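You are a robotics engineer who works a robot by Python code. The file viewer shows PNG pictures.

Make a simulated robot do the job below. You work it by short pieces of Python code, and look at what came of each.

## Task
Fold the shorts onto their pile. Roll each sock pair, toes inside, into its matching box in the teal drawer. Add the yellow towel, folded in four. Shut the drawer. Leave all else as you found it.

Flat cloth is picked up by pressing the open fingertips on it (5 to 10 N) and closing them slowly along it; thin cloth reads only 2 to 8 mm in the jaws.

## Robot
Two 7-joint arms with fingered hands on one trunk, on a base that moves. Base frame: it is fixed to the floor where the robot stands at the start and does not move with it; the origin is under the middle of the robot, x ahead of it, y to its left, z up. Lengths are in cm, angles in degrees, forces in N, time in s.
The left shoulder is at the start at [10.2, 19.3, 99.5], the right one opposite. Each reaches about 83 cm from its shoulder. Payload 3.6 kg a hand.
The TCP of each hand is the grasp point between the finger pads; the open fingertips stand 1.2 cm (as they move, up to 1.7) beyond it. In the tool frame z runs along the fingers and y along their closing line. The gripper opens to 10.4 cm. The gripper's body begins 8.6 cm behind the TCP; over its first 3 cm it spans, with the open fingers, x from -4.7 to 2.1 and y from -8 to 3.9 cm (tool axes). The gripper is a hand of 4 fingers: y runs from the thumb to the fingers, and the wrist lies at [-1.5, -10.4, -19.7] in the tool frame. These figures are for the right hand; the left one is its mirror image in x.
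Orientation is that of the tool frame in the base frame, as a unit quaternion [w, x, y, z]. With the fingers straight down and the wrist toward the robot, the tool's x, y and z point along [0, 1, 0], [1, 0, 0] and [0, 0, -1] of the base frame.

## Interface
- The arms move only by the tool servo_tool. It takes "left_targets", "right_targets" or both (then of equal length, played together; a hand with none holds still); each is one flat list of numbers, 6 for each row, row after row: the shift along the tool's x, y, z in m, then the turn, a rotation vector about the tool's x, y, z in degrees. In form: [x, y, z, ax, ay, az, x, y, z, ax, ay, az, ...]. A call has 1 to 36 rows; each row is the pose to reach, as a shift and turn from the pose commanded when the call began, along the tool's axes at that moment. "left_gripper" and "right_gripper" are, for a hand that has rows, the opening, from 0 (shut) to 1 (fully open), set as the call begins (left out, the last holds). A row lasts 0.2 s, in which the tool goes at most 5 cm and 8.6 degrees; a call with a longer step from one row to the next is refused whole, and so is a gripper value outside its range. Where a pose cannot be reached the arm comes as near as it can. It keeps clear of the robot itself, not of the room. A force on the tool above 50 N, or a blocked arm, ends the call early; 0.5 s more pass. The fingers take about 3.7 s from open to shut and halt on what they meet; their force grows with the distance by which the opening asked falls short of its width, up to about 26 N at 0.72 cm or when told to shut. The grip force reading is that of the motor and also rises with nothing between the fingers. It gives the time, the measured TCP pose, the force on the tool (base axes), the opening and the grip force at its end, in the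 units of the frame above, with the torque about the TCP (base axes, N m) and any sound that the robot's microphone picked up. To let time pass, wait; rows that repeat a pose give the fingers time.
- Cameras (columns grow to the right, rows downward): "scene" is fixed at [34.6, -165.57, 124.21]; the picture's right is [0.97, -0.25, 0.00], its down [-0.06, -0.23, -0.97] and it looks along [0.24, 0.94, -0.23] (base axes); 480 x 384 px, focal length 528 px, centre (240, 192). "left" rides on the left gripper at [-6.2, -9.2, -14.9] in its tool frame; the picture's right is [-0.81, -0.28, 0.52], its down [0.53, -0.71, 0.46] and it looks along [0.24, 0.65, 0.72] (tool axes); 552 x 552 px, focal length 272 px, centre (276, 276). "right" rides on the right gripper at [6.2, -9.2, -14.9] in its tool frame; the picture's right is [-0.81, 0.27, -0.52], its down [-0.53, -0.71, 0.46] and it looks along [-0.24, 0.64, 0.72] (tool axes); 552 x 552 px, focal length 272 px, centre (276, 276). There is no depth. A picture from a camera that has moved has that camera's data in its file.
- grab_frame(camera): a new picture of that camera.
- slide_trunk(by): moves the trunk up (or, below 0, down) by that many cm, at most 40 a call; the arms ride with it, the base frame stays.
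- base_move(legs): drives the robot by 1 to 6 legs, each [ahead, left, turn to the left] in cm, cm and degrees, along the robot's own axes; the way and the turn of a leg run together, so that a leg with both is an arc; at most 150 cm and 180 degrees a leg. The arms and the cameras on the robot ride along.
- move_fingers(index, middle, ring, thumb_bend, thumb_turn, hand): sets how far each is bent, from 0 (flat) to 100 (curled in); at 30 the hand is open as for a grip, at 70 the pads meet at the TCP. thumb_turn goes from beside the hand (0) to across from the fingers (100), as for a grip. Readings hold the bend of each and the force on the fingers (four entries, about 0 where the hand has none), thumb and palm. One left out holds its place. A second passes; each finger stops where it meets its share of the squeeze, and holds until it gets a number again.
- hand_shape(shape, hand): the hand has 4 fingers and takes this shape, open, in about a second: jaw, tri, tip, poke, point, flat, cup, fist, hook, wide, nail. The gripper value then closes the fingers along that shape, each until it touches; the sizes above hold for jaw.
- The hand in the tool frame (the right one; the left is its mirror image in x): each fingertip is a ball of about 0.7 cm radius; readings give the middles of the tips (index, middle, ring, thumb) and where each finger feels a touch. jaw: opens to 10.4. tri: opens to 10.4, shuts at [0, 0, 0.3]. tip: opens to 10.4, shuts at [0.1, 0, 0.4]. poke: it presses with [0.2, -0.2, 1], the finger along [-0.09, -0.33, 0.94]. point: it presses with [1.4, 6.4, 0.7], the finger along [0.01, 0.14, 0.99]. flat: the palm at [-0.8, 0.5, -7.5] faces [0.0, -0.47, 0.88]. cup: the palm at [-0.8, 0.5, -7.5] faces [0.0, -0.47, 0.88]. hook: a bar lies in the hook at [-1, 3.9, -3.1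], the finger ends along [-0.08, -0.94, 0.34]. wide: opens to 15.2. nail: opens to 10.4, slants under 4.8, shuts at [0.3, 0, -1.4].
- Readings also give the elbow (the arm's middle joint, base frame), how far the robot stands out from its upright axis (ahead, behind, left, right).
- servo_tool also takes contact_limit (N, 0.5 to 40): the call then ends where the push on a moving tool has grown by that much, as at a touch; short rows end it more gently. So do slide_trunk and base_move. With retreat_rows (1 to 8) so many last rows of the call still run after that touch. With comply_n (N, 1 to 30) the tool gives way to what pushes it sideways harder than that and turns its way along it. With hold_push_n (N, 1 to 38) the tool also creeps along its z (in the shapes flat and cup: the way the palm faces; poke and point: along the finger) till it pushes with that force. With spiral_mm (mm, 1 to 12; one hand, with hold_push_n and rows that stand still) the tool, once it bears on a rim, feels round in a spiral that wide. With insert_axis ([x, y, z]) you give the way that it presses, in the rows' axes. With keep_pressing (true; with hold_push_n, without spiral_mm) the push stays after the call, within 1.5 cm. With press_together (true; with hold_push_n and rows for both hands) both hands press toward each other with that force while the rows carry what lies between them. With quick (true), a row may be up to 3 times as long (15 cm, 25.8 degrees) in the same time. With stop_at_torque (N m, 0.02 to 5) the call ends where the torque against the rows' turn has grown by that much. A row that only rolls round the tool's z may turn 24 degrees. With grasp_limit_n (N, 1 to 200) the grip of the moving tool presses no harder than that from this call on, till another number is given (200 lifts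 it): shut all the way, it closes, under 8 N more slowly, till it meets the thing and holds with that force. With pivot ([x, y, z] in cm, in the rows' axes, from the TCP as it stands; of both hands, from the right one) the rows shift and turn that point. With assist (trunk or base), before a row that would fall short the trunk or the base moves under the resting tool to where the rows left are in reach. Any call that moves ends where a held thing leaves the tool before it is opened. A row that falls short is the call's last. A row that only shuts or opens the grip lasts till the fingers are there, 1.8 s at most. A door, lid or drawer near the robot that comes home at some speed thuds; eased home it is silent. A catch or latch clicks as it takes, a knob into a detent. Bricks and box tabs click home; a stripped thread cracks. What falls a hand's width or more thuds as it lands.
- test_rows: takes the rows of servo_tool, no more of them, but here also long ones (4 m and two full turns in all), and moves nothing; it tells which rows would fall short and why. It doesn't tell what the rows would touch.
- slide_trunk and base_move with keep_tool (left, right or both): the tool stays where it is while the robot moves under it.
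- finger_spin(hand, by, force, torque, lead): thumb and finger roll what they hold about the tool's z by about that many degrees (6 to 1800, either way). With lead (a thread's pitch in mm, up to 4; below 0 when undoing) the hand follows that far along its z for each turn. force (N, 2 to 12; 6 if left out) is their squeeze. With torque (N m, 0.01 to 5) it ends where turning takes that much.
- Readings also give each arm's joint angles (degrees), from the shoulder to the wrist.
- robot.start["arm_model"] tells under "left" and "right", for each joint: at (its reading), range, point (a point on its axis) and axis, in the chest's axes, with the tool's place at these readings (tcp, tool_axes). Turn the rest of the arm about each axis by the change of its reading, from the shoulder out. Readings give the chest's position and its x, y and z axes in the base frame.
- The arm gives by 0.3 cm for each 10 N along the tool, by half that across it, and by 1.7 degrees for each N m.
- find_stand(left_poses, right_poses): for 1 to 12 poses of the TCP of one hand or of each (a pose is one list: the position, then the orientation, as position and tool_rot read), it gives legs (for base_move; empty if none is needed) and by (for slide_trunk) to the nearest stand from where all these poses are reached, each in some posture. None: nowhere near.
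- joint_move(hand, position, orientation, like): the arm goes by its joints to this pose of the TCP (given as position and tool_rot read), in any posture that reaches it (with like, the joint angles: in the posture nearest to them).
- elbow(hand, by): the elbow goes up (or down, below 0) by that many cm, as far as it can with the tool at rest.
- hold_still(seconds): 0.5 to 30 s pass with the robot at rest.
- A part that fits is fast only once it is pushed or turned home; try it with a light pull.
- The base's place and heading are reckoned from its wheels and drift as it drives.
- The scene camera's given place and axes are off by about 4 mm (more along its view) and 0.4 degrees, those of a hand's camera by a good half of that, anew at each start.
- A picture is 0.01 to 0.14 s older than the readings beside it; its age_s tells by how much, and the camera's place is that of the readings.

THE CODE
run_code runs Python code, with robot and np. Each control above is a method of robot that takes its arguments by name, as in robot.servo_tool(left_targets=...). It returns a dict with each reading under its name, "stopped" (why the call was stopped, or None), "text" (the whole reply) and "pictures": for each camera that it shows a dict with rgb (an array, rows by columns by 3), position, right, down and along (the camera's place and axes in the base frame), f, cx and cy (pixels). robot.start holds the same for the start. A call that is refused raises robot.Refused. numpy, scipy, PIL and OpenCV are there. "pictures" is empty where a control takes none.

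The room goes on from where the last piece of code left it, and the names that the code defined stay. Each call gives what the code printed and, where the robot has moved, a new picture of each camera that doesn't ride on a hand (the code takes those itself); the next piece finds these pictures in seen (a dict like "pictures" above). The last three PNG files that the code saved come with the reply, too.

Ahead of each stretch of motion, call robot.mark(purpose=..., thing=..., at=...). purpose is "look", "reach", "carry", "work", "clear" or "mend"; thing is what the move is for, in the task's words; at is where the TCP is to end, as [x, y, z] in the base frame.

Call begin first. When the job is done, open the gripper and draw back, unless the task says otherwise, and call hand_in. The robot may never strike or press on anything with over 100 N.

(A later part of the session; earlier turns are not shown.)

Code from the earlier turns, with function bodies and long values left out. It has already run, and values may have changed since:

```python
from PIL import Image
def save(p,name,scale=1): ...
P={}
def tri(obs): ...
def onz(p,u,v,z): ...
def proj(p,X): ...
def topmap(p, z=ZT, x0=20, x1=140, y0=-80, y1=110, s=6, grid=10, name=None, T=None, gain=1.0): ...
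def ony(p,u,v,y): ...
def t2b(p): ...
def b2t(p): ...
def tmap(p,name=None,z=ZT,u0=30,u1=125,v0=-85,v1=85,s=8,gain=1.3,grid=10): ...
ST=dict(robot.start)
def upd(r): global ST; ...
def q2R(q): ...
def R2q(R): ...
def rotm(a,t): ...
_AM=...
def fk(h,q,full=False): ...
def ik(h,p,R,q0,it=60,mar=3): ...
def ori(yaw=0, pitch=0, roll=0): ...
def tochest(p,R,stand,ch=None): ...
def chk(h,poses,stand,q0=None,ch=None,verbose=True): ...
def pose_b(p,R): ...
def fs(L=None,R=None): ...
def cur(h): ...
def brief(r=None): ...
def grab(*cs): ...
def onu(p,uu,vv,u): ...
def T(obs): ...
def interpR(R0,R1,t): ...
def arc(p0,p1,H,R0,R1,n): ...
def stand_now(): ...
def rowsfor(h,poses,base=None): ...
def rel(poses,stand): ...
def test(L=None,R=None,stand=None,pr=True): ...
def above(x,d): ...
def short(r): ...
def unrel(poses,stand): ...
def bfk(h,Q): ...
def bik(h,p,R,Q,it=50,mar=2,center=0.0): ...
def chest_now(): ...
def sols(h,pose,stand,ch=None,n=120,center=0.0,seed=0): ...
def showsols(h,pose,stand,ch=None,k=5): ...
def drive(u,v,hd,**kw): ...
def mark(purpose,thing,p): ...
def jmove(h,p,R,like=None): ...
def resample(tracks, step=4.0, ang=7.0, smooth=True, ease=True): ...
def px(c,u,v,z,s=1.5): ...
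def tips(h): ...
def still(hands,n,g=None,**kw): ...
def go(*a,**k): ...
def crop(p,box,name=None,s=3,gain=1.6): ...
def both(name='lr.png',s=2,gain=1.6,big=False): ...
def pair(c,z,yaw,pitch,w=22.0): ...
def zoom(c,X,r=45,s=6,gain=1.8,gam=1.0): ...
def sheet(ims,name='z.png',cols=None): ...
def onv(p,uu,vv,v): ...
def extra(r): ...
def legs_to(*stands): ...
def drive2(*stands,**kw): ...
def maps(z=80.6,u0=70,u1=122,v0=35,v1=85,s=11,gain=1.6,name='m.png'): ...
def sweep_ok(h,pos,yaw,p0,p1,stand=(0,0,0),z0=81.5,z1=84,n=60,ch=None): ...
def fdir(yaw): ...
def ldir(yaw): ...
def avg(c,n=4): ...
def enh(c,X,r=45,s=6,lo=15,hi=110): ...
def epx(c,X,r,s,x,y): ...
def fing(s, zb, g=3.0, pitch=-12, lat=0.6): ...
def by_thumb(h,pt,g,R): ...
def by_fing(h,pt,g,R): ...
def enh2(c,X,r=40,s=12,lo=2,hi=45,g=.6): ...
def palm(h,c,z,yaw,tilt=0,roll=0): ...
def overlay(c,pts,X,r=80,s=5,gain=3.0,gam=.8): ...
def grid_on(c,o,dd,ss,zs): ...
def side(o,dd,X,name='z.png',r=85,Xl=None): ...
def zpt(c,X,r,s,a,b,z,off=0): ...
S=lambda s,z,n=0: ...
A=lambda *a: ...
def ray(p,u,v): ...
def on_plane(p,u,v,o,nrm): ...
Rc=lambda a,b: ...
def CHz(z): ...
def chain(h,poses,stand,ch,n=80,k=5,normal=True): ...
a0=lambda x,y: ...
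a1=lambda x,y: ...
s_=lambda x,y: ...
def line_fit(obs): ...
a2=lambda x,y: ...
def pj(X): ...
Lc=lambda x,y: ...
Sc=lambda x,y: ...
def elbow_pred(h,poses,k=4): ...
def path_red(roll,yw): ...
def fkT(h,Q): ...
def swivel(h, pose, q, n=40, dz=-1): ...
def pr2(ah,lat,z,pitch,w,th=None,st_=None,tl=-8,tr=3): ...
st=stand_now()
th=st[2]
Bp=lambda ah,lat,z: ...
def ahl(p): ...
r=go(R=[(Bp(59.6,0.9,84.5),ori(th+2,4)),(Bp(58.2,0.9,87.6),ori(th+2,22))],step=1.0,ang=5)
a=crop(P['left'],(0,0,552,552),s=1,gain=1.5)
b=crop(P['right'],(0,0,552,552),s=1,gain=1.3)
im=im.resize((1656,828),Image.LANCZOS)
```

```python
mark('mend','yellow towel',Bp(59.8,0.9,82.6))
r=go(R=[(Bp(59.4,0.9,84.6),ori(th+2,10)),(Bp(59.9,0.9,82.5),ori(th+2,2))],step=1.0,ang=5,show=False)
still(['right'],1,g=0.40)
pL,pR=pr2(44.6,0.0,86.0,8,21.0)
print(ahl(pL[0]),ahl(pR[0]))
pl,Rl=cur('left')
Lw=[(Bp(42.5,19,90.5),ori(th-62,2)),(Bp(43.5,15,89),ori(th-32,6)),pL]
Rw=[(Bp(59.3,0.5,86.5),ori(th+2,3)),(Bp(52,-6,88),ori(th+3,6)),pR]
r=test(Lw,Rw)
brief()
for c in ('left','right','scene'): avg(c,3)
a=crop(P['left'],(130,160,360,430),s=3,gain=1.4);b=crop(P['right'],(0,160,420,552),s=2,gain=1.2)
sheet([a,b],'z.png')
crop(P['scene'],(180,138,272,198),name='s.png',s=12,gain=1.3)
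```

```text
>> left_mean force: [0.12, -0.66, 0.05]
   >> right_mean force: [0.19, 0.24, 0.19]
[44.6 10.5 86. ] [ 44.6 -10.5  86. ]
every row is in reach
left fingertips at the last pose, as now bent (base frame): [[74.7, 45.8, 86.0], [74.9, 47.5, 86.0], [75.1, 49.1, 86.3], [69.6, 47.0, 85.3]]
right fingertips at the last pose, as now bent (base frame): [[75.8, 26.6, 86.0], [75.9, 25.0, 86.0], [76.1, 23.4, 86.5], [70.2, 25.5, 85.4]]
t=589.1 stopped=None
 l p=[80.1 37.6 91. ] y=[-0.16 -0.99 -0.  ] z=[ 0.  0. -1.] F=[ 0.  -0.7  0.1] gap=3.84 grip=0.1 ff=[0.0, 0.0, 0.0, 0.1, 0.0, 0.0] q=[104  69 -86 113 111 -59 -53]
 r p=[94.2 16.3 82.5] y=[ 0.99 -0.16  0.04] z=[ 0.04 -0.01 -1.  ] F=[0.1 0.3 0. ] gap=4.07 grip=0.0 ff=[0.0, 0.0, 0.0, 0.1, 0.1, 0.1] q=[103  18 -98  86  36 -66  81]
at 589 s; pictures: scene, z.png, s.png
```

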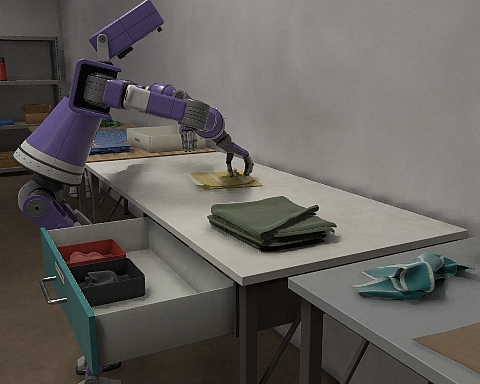

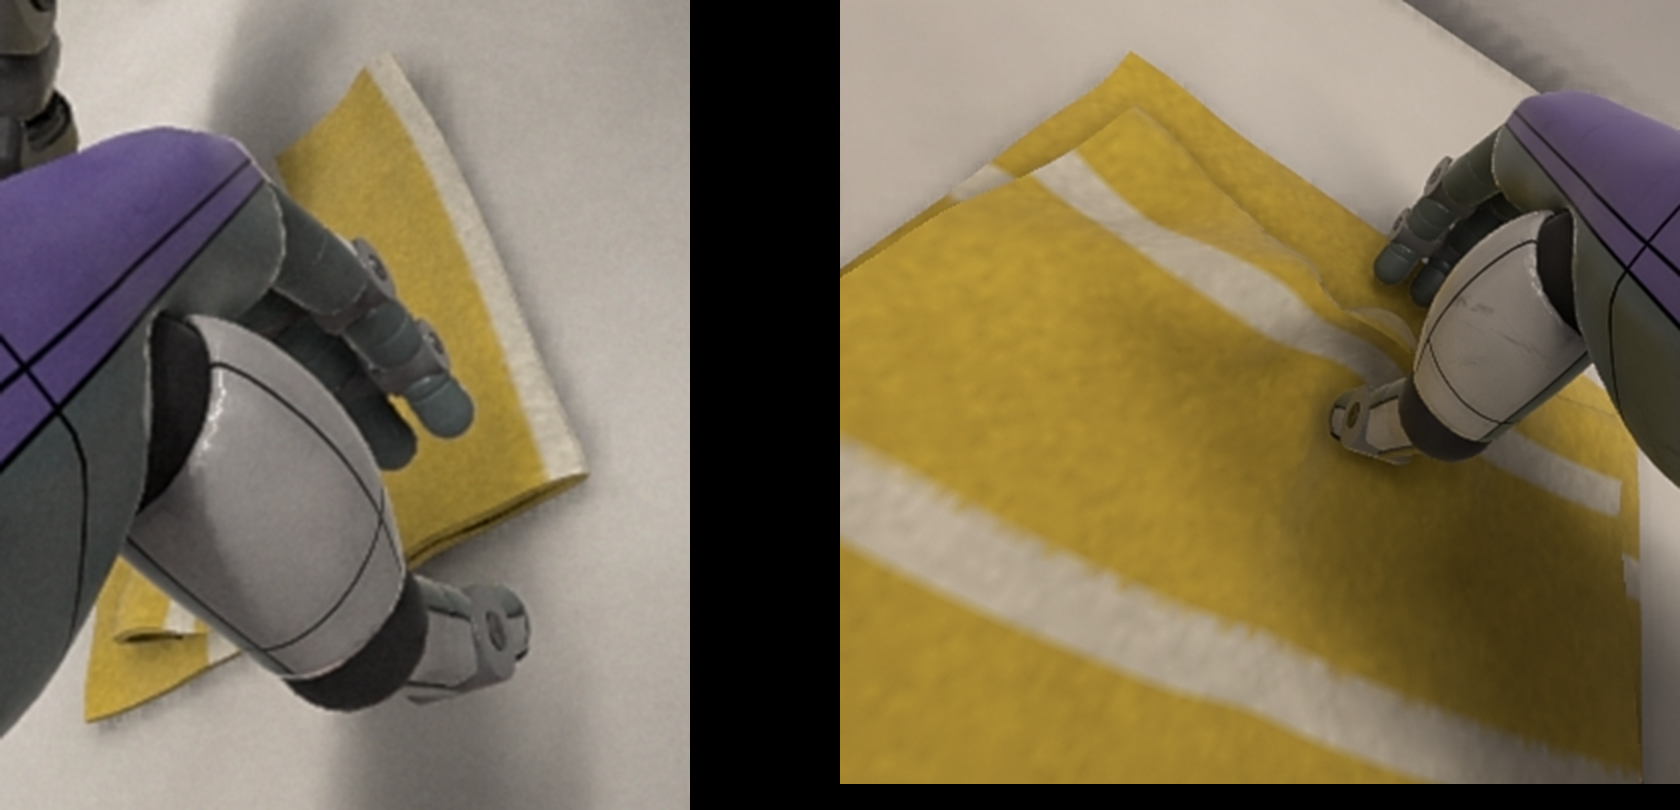

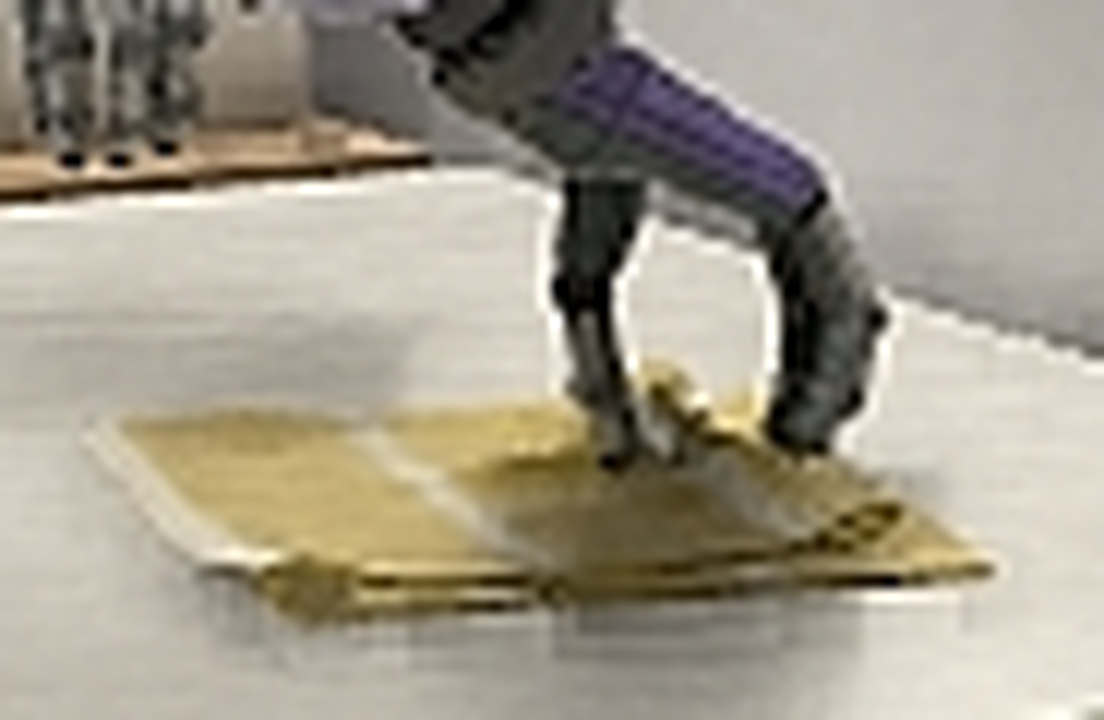

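```python
crop(P['right'],(190,280,330,400),name='z0.png',s=8,gain=1.4)
Rw=[(Bp(59.7,0.7,86.8),ori(th+2,3)),(Bp(52,-6,88.5),ori(th+3,6)),(pR[0]+np.array([0,0,1.0]),pR[1])]
Lw[-1]=(pL[0]+np.array([0,0,1.0]),pL[1])
mark('mend','yellow towel',Rw[-1][0])
r=go(L=Lw,R=Rw,gl=0.40)
print(b2t(ST['left_elbow']),b2t(ST['right_elbow']))
for c in ('left','right','scene'): avg(c,4)
a=crop(P['left'],(0,0,552,552),s=1,gain=1.4);b=crop(P['right'],(0,0,552,552),s=1,gain=1.3)
im=Image.new('RGB',(1104,552));im.paste(a,(0,0));im.paste(b,(552,0));im=im.resize((1656,828),Image.LANCZOS);im.save('lr.png')
crop(P['scene'],(180,138,272,198),name='s.png',s=12,gain=1.3)
```

```text
t=592.2 stopped=None
 l p=[81.1 28.7 87.1] y=[ 0.93 -0.33  0.15] z=[ 0.14 -0.05 -0.99] F=[-0.1 -0.4  0.2] gap=4.10 grip=0.0 ff=[0.1, 0.0, 0.0, 0.1, 0.1, 0.0] q=[ 89  52 -87 136  19 -78  80]
 r p=[77.   8.1 87.1] y=[ 0.98 -0.14  0.14] z=[ 0.14 -0.02 -0.99] F=[ 0.2 -0.4 -0.4] gap=4.07 grip=0.0 ff=[0.0, 0.1, 0.0, 0.1, 0.1, 0.1] q=[ 103   49 -102  136   20  -82   94]
[ 68.85981574  63.3669928  107.        ] [ 55.70229978 -18.61568692 110.8       ]
at 592 s; pictures: scene, z0.png, lr.png, s.png
```

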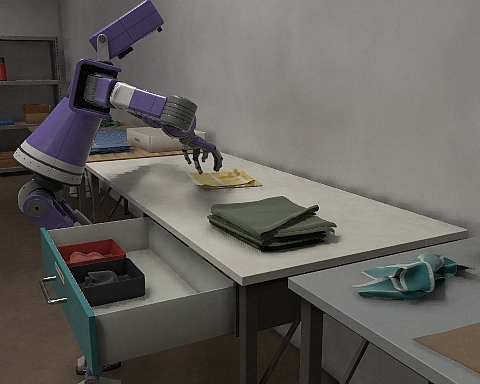

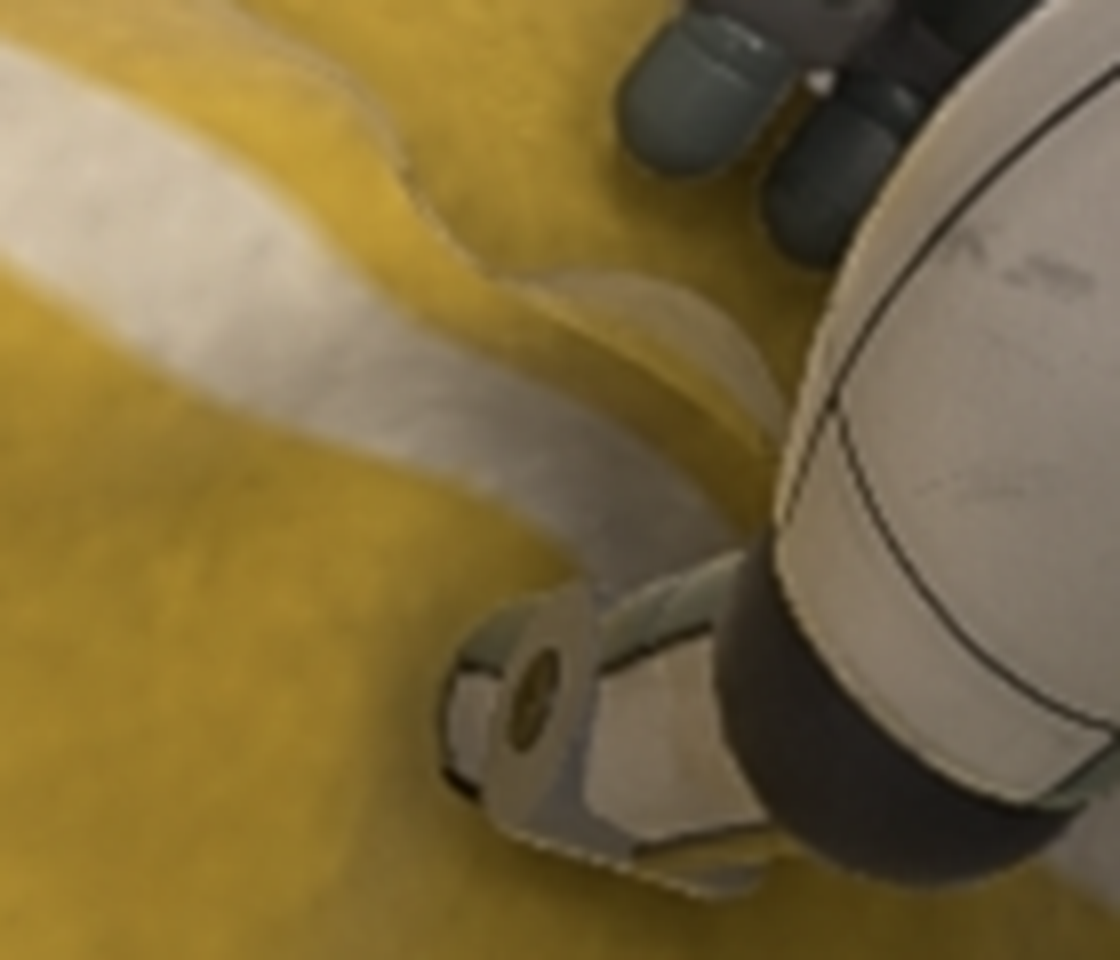

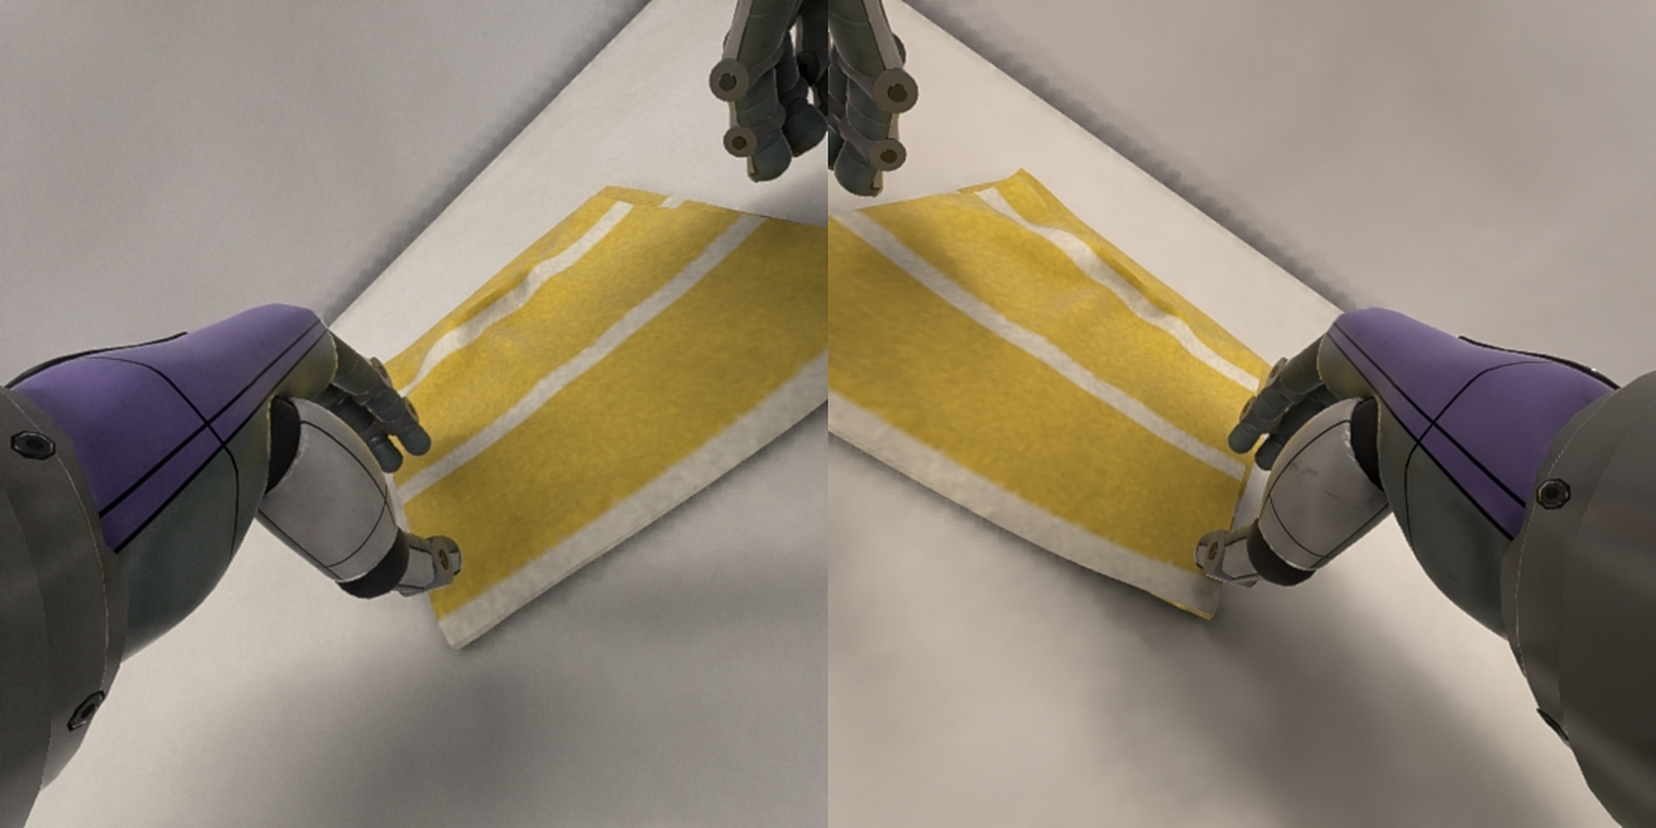

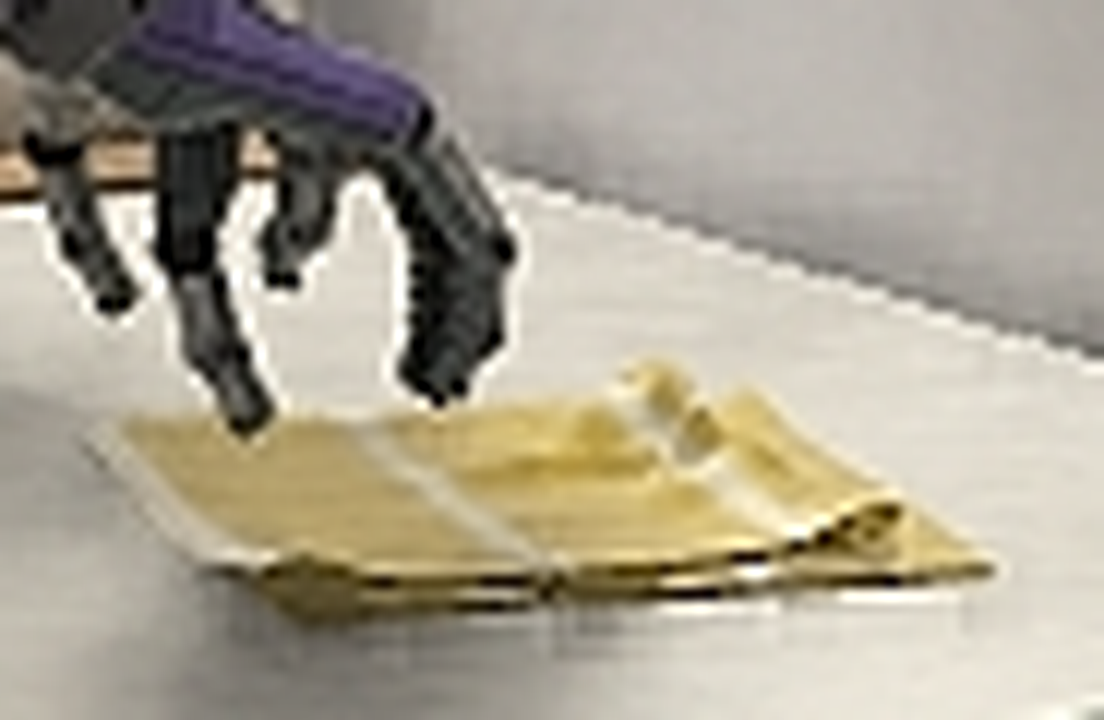

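```python
maps(z=81.0,u0=66,u1=108,v0=-4,v1=40,s=16,gain=1.3)
print([ahl(t) for t in tips('left')],[ahl(t) for t in tips('right')])
def PP(lst,w=21.0,lat=0.0,**k):
    q=[pr2(a,lat,z,p,w,th=th,st_=st,**k) for a,z,p in lst];return [x[0] for x in q],[x[1] for x in q]
path=[(44.8,82.1,0),(47,88,6),(55,98,22),(66,104.5,35),(72,104,38),(66,100.5,32),(56,92,16),(47.5,84.5,-6),(47,82.1,-8),(43.5,82.1,-4)]
L,R=PP(path)
for i in range(len(path)):
    r=test(L[:i+1],R[:i+1],pr=False)
print(r['text'] if r else None)
for n,px in [('R fold corner',(258,412)),]:
    print(n,[ahl(on_plane(P['right'],*px,(0,0,z),(0,0,1))) for z in (81,82,83)])
print([ahl(on_plane(P['left'],305,433,(0,0,z),(0,0,1))) for z in (80.5,81,82)])
```

```text
[array([47.3,  9.5, 87.1]), array([47.6, 11.2, 87.1]), array([47.9, 12.8, 87.5]), array([41.8, 10.8, 86.3])] [array([47.4, -9.8, 87.1]), array([ 47.5, -11.4,  87.1]), array([ 47.7, -13.1,  87.5]), array([ 41.8, -10.6,  86.4])]
every row is in reach
left fingertips at the last pose, as now bent (base frame): [[73.7, 45.8, 81.4], [73.9, 47.5, 81.5], [74.2, 49.1, 81.8], [68.1, 47.0, 82.0]]
right fingertips at the last pose, as now bent (base frame): [[74.6, 26.6, 81.5], [74.7, 24.9, 81.5], [75.0, 23.3, 81.9], [69.0, 25.5, 82.0]]
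R fold corner [array([ 42., -14.,  81.]), array([ 41.6, -13.6,  82. ]), array([ 41.1, -13.1,  83. ])]
[array([40.8, 14.1, 80.5]), array([40.6, 13.9, 81. ]), array([40.2, 13.4, 82. ])]
at 592 s; pictures: scene, m.png
```

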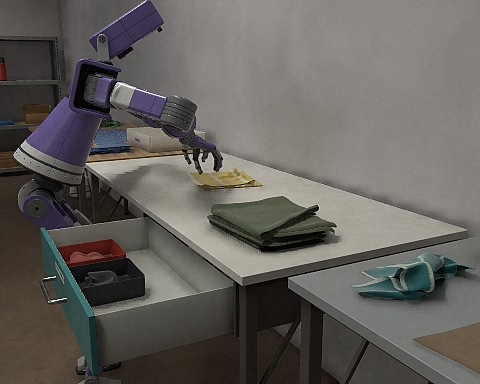

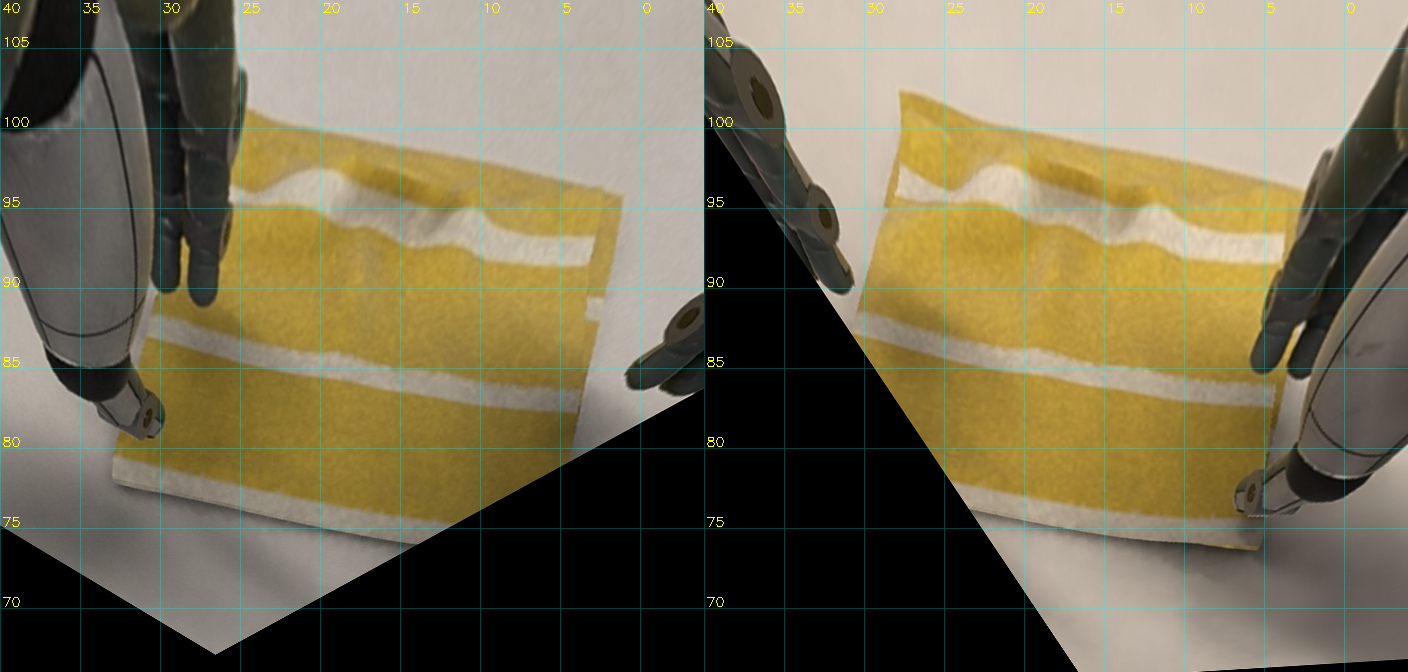

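```python
L,R=PP(path,tl=-3)
r=test(L,R,pr=False);print(r['text'][:80])
TL=-3 if r['text'].startswith('every') else -8
L,R=PP([(44.7,82.3,1)],tl=TL)
mark('mend','yellow towel',R[-1][0])
go(L=L,R=R,step=1.5,show=False)
still(['left','right'],5,hold_push_n=6);brief()
still(['left','right'],9,g=0,hold_push_n=6,grasp_limit_n=16);brief()
both('lr.png',gain=1.4)
avg('scene',3);crop(P['scene'],(180,138,272,198),name='s.png',s=12,gain=1.3)
```

```text
every row is in reach
left fingertips at the last pose, as now bent (base frame)
   >> left_mean force: [0.19, -0.46, 3.14]
   >> right_mean force: [0.01, -0.17, 2.82]
t=595.1 stopped=None
 l p=[81.1 28.7 81.6] y=[ 0.97 -0.24  0.02] z=[ 0.02 -0.   -1.  ] F=[ 0.4 -0.5  5.4] gap=4.29 grip=0.1 ff=[0.1, 0.0, 0.0, 0.1, 0.1, 0.0] q=[ 85  47 -88 127  21 -79  82]
 r p=[77.1  8.1 81.6] y=[ 0.99 -0.14  0.02] z=[ 0.02 -0.01 -1.  ] F=[-0.  -0.2  5.3] gap=4.10 grip=0.0 ff=[0.1, 0.0, 0.0, 0.1, 0.1, 0.0] q=[ 100   47 -105  127   23  -75   93]
   >> left_mean force: [0.59, -0.47, 5.62]
   >> right_mean force: [0.02, 0.37, 6.02]
t=598.9 stopped=None
 l p=[81.1 28.7 81.7] y=[ 0.97 -0.24  0.02] z=[ 0.02 -0.   -1.  ] F=[ 0.6 -0.8  5.8] gap=0.38 grip=16.0 ff=[0.0, 0.1, 0.1, 0.1, 0.0, 0.1] q=[ 85  47 -88 127  21 -79  82]
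 r p=[77.1  8.2 81.8] y=[ 0.99 -0.14  0.02] z=[ 0.02 -0.   -1.  ] F=[0.  0.6 6.2] gap=0.00 grip=16.3 ff=[0.1, 0.0, 0.0, 0.1, 0.0, 0.1] q=[ 100   47 -104  127   23  -75   93]
at 599 s; pictures: scene, lr.png, s.png
```

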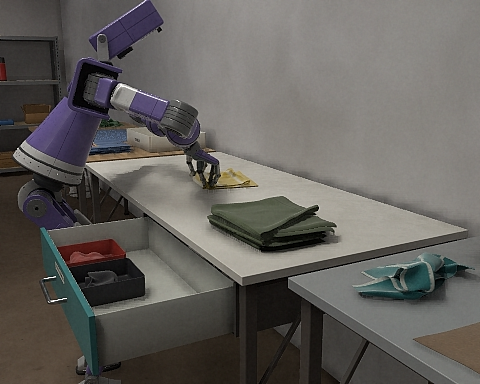

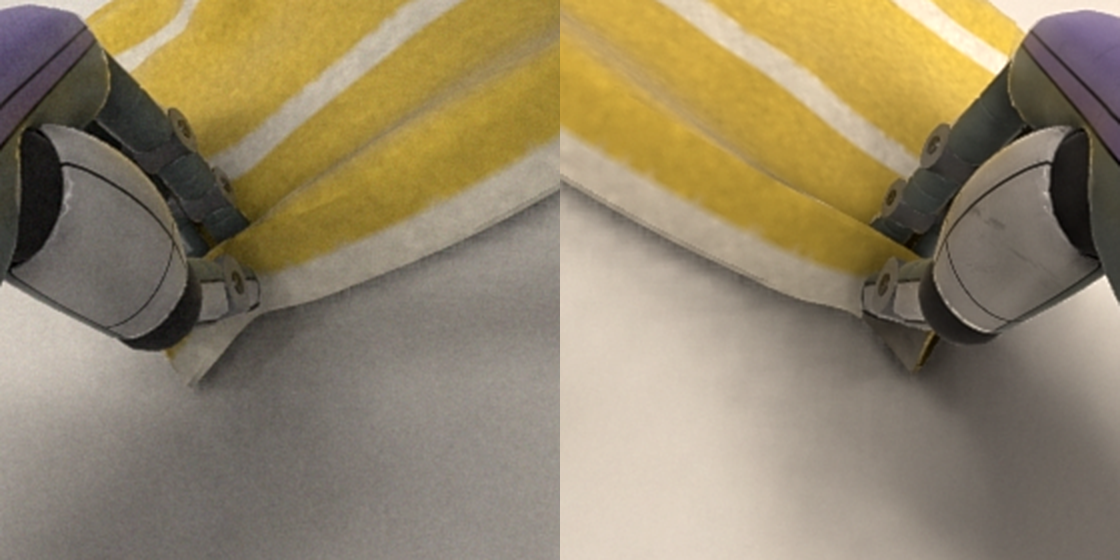

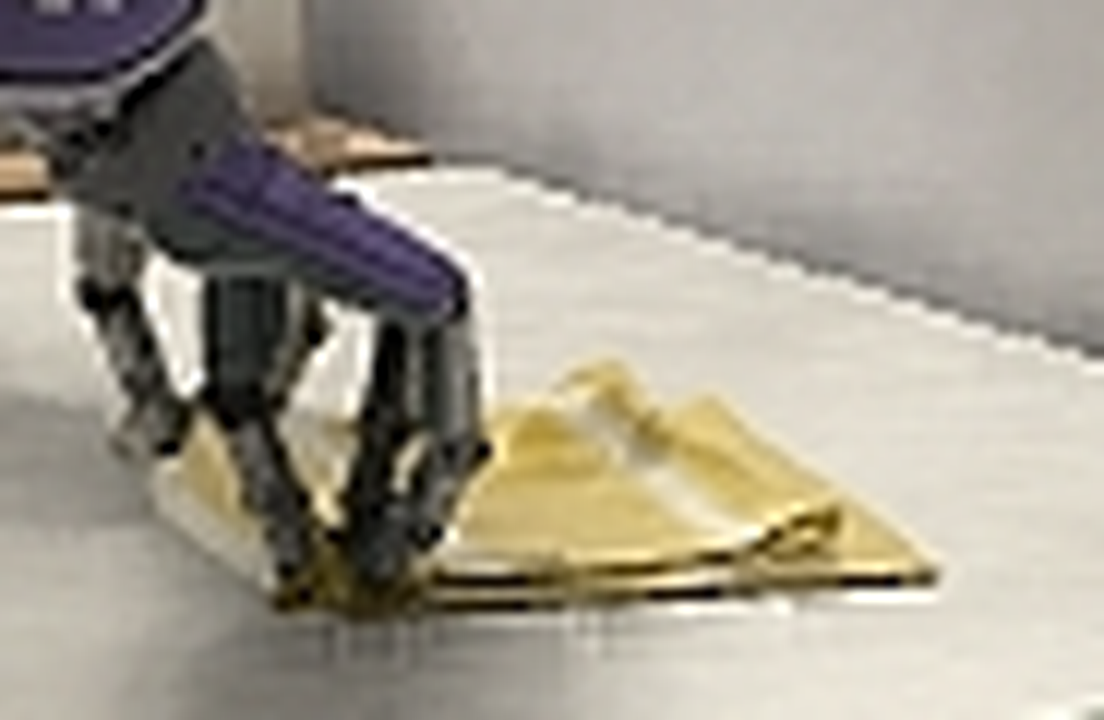

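```python
L,R=PP([(45.3,85,3),(47.5,90,9),(52.5,98,20),(60,104.5,30),(70,105,36)],tl=TL)
mark('mend','yellow towel',R[-1][0])
go(L=L,R=R,step=2.2)
robot.hold_still(seconds=0.8)
for c in ('left','right','scene'): avg(c,4)
a=crop(P['left'],(0,0,552,552),s=1,gain=1.4);b=crop(P['right'],(0,0,552,552),s=1,gain=1.3)
im=Image.new('RGB',(1104,552));im.paste(a,(0,0));im.paste(b,(552,0));im=im.resize((1656,828),Image.LANCZOS);im.save('lr.png')
crop(P['scene'],(200,90,320,200),name='s.png',s=9,gain=1.3)
print(b2t(ST['left_elbow']),b2t(ST['right_elbow']))
```

```text
t=603.2 stopped=None
 l p=[106.   23.7 104.5] y=[ 0.79 -0.2   0.58] z=[ 0.56 -0.14 -0.81] F=[-0.6 -1.7 -0.4] gap=0.11 grip=16.4 ff=[0.1, 0.1, 0.0, 0.0, 0.0, 0.0] q=[103  37 -76  98  14 -60  71]
 r p=[102.    3.  104.5] y=[ 0.8  -0.12  0.58] z=[ 0.58 -0.09 -0.81] F=[ 0.7  1.1 -0.6] gap=0.00 grip=16.1 ff=[0.1, 0.0, 0.0, 0.0, 0.0, 0.0] q=[115  39 -92  99  16 -58  82]
[ 74.61694181  56.03313301 111.5       ] [ 60.83082403 -15.21153666 116.        ]
at 604 s; pictures: scene, lr.png, s.png
```

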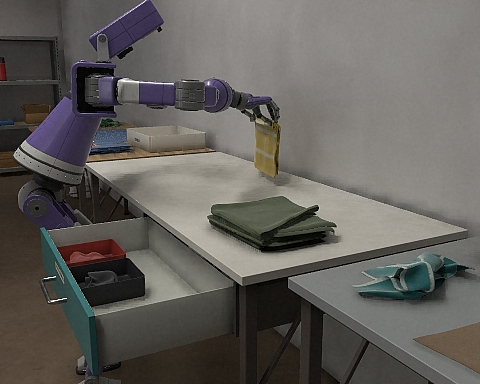

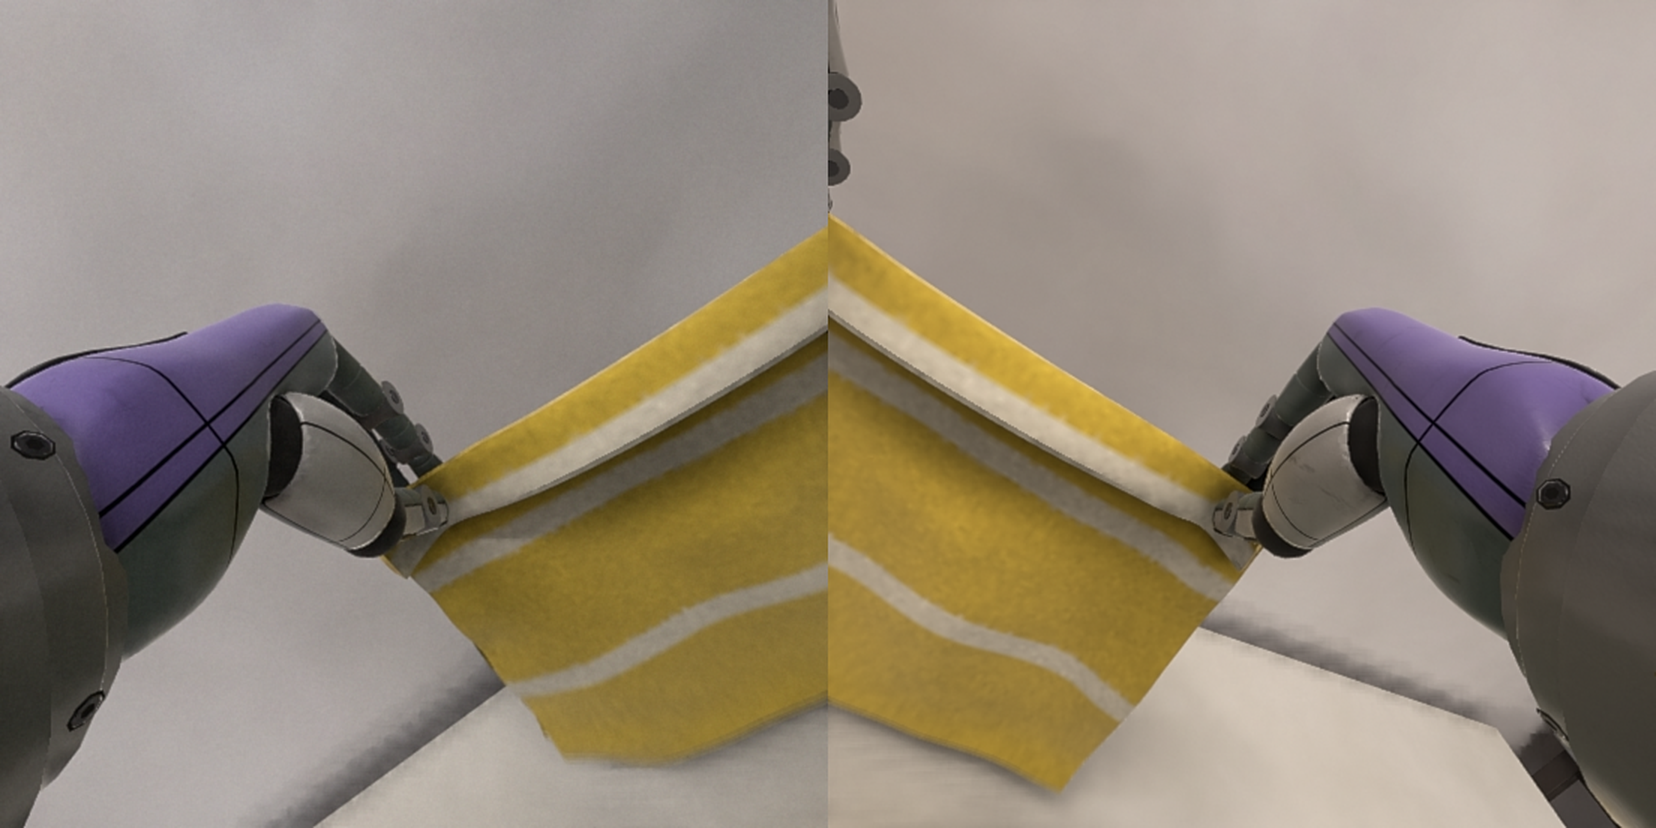

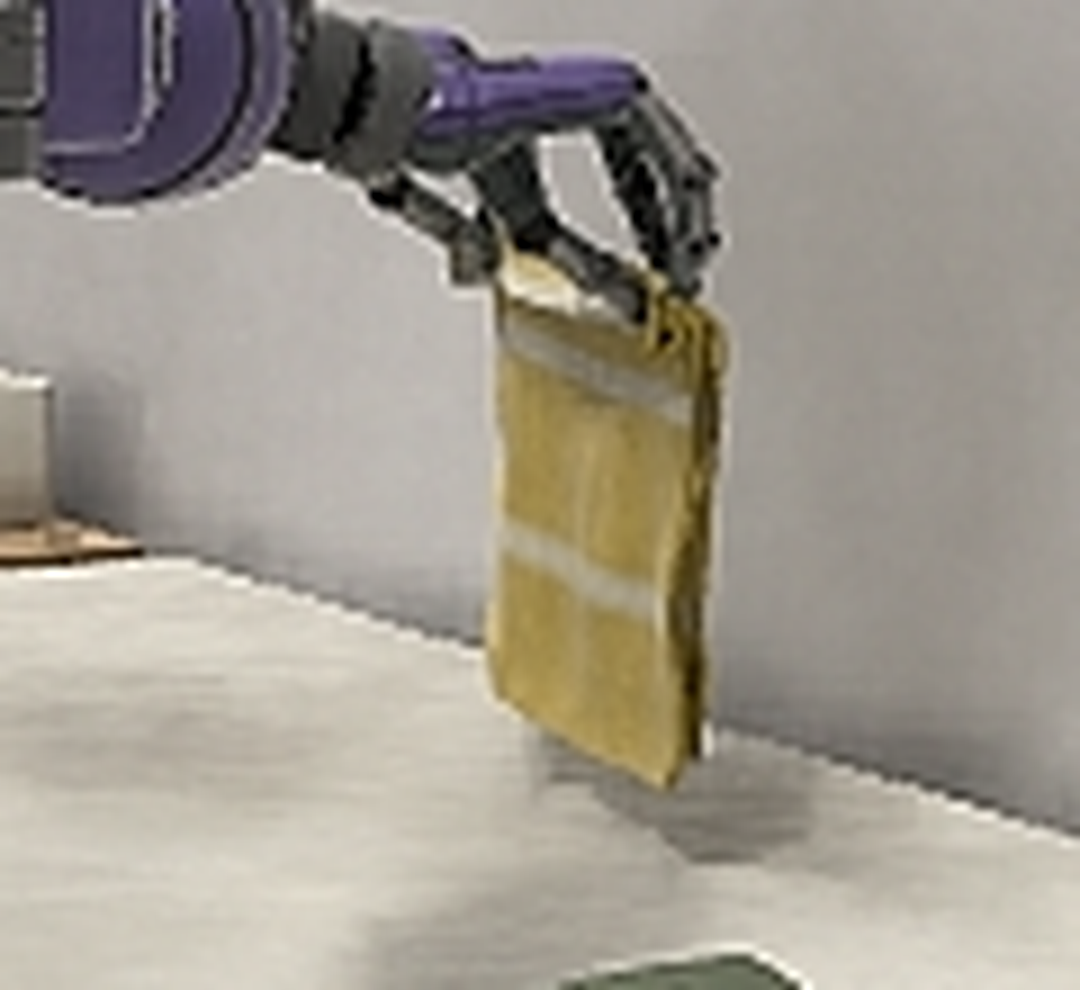

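```python
avg('scene',12);avg('left',8);avg('right',8)
a=crop(P['scene'],(248,145,288,187),s=16,gain=1.4)
b=crop(P['left'],(320,420,552,540),s=4,gain=1.9);c=crop(P['right'],(0,430,232,550),s=4,gain=1.7)
im=Image.new('RGB',(640+928,960));im.paste(a,(0,0));im.paste(b,(640,0));im.paste(c,(640,480));im.save('z.png')
x,e=T([(P['right'],154,527),(P['scene'],200+668/9,90+790/9)]);print(ahl(x),e)
print(ahl(cur('left')[0]),ahl(cur('right')[0]))
for nm,c,px in [('L corner','left',(377,505)),('R corner','right',(154,527))]:
    print(nm,[ahl(on_plane(P[c],*px,Bp(a_,0,0),fdir(th))) for a_ in (70,71,72)])
```

```text
[ 69.6 -13.2  82.6] [0.78, 0.78]
[ 70.1  10.4 104.5] [ 70.2 -10.6 104.5]
L corner [array([70. , 13. , 86.7]), array([71. , 13.5, 85.2]), array([72. , 14. , 83.7])]
R corner [array([ 70. , -13.2,  83.5]), array([ 71. , -13.7,  81.8]), array([ 72. , -14.1,  80.1])]
at 607 s; pictures: z.png
```

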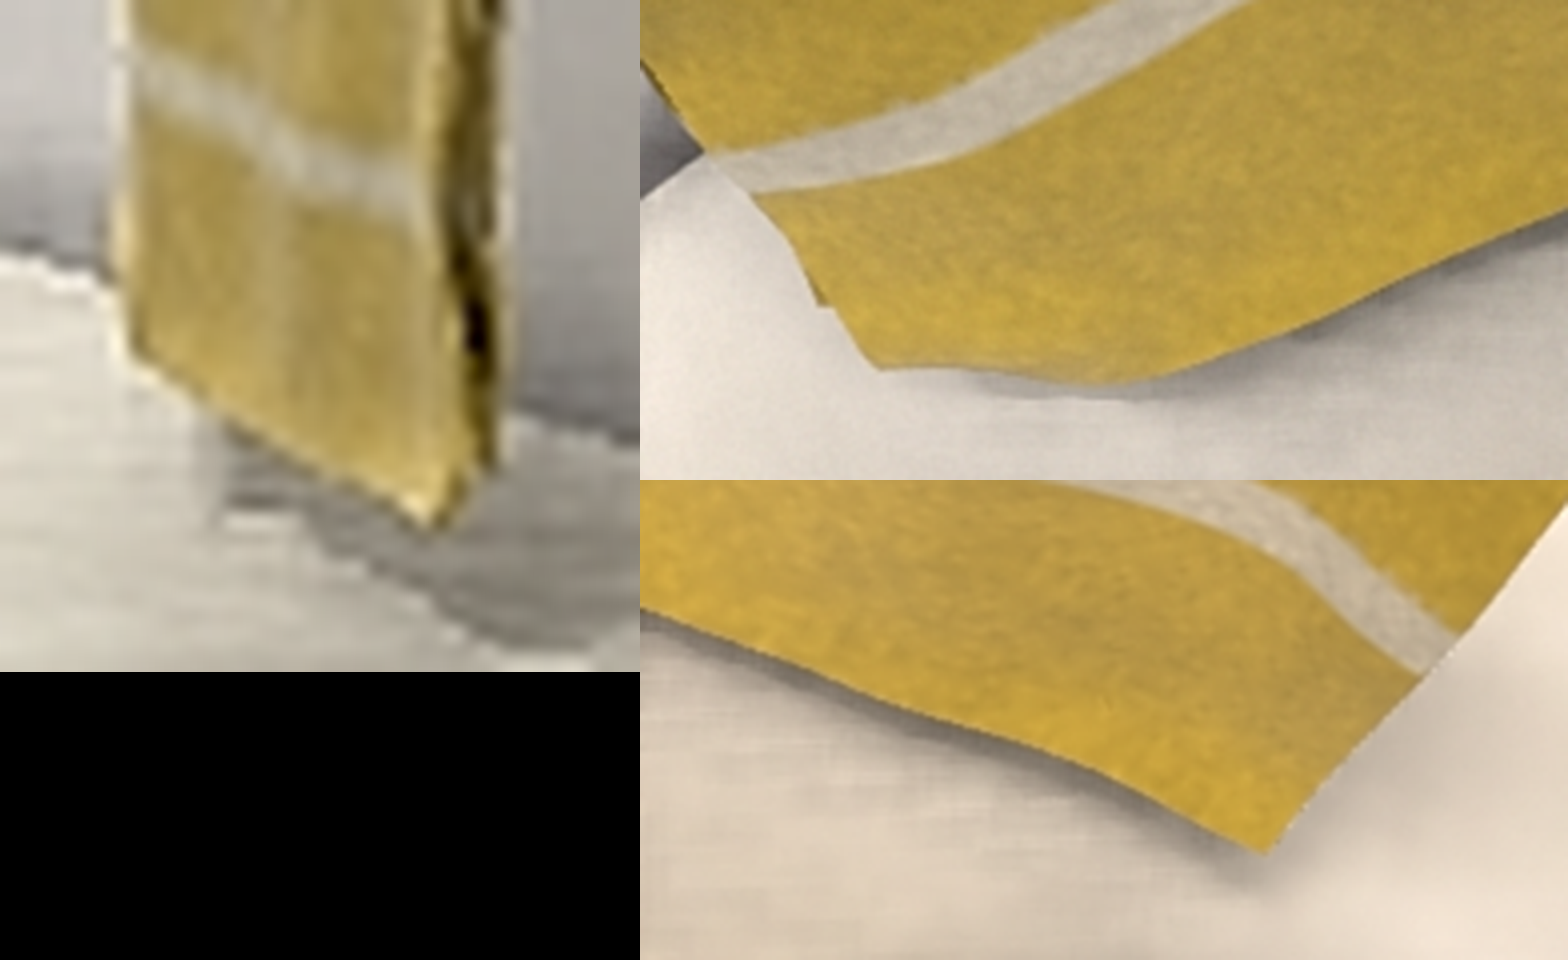

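```python
L,R=PP([(69.6,102.3,35),(66,100.2,32),(62.3,98,28),(55.5,93,18),(49,87.2,6),(45,83.8,-3)],tl=TL)
mark('mend','yellow towel',R[-1][0])
go(L=L,R=R,step=1.8)
for c in ('left','right','scene'): avg(c,4)
a=crop(P['left'],(0,0,552,552),s=1,gain=1.4);b=crop(P['right'],(0,0,552,552),s=1,gain=1.3)
im=Image.new('RGB',(1104,552));im.paste(a,(0,0));im.paste(b,(552,0));im=im.resize((1656,828),Image.LANCZOS);im.save('lr.png')
crop(P['scene'],(180,138,272,198),name='s.png',s=12,gain=1.3)
print(b2t(ST['left_elbow']),b2t(ST['right_elbow']))
```

```text
t=611.1 stopped=None
 l p=[81.5 28.7 83.7] y=[ 0.97 -0.25 -0.05] z=[-0.05  0.01 -1.  ] F=[-0.1 -1.6 -0.2] gap=0.08 grip=15.9 ff=[0.0, 0.0, 0.0, 0.0, 0.0, 0.0] q=[ 87  47 -84 126  30 -81  78]
 r p=[77.3  8.2 83.9] y=[ 0.99 -0.15 -0.05] z=[-0.05  0.01 -1.  ] F=[ 0.6  1.  -0.4] gap=0.00 grip=15.8 ff=[0.0, 0.1, 0.0, 0.1, 0.1, 0.1] q=[ 102   47 -100  127   33  -76   88]
[ 69.87865854  61.17109677 105.6       ] [ 56.591816   -17.90241216 110.4       ]
at 611 s; pictures: scene, lr.png, s.png
```

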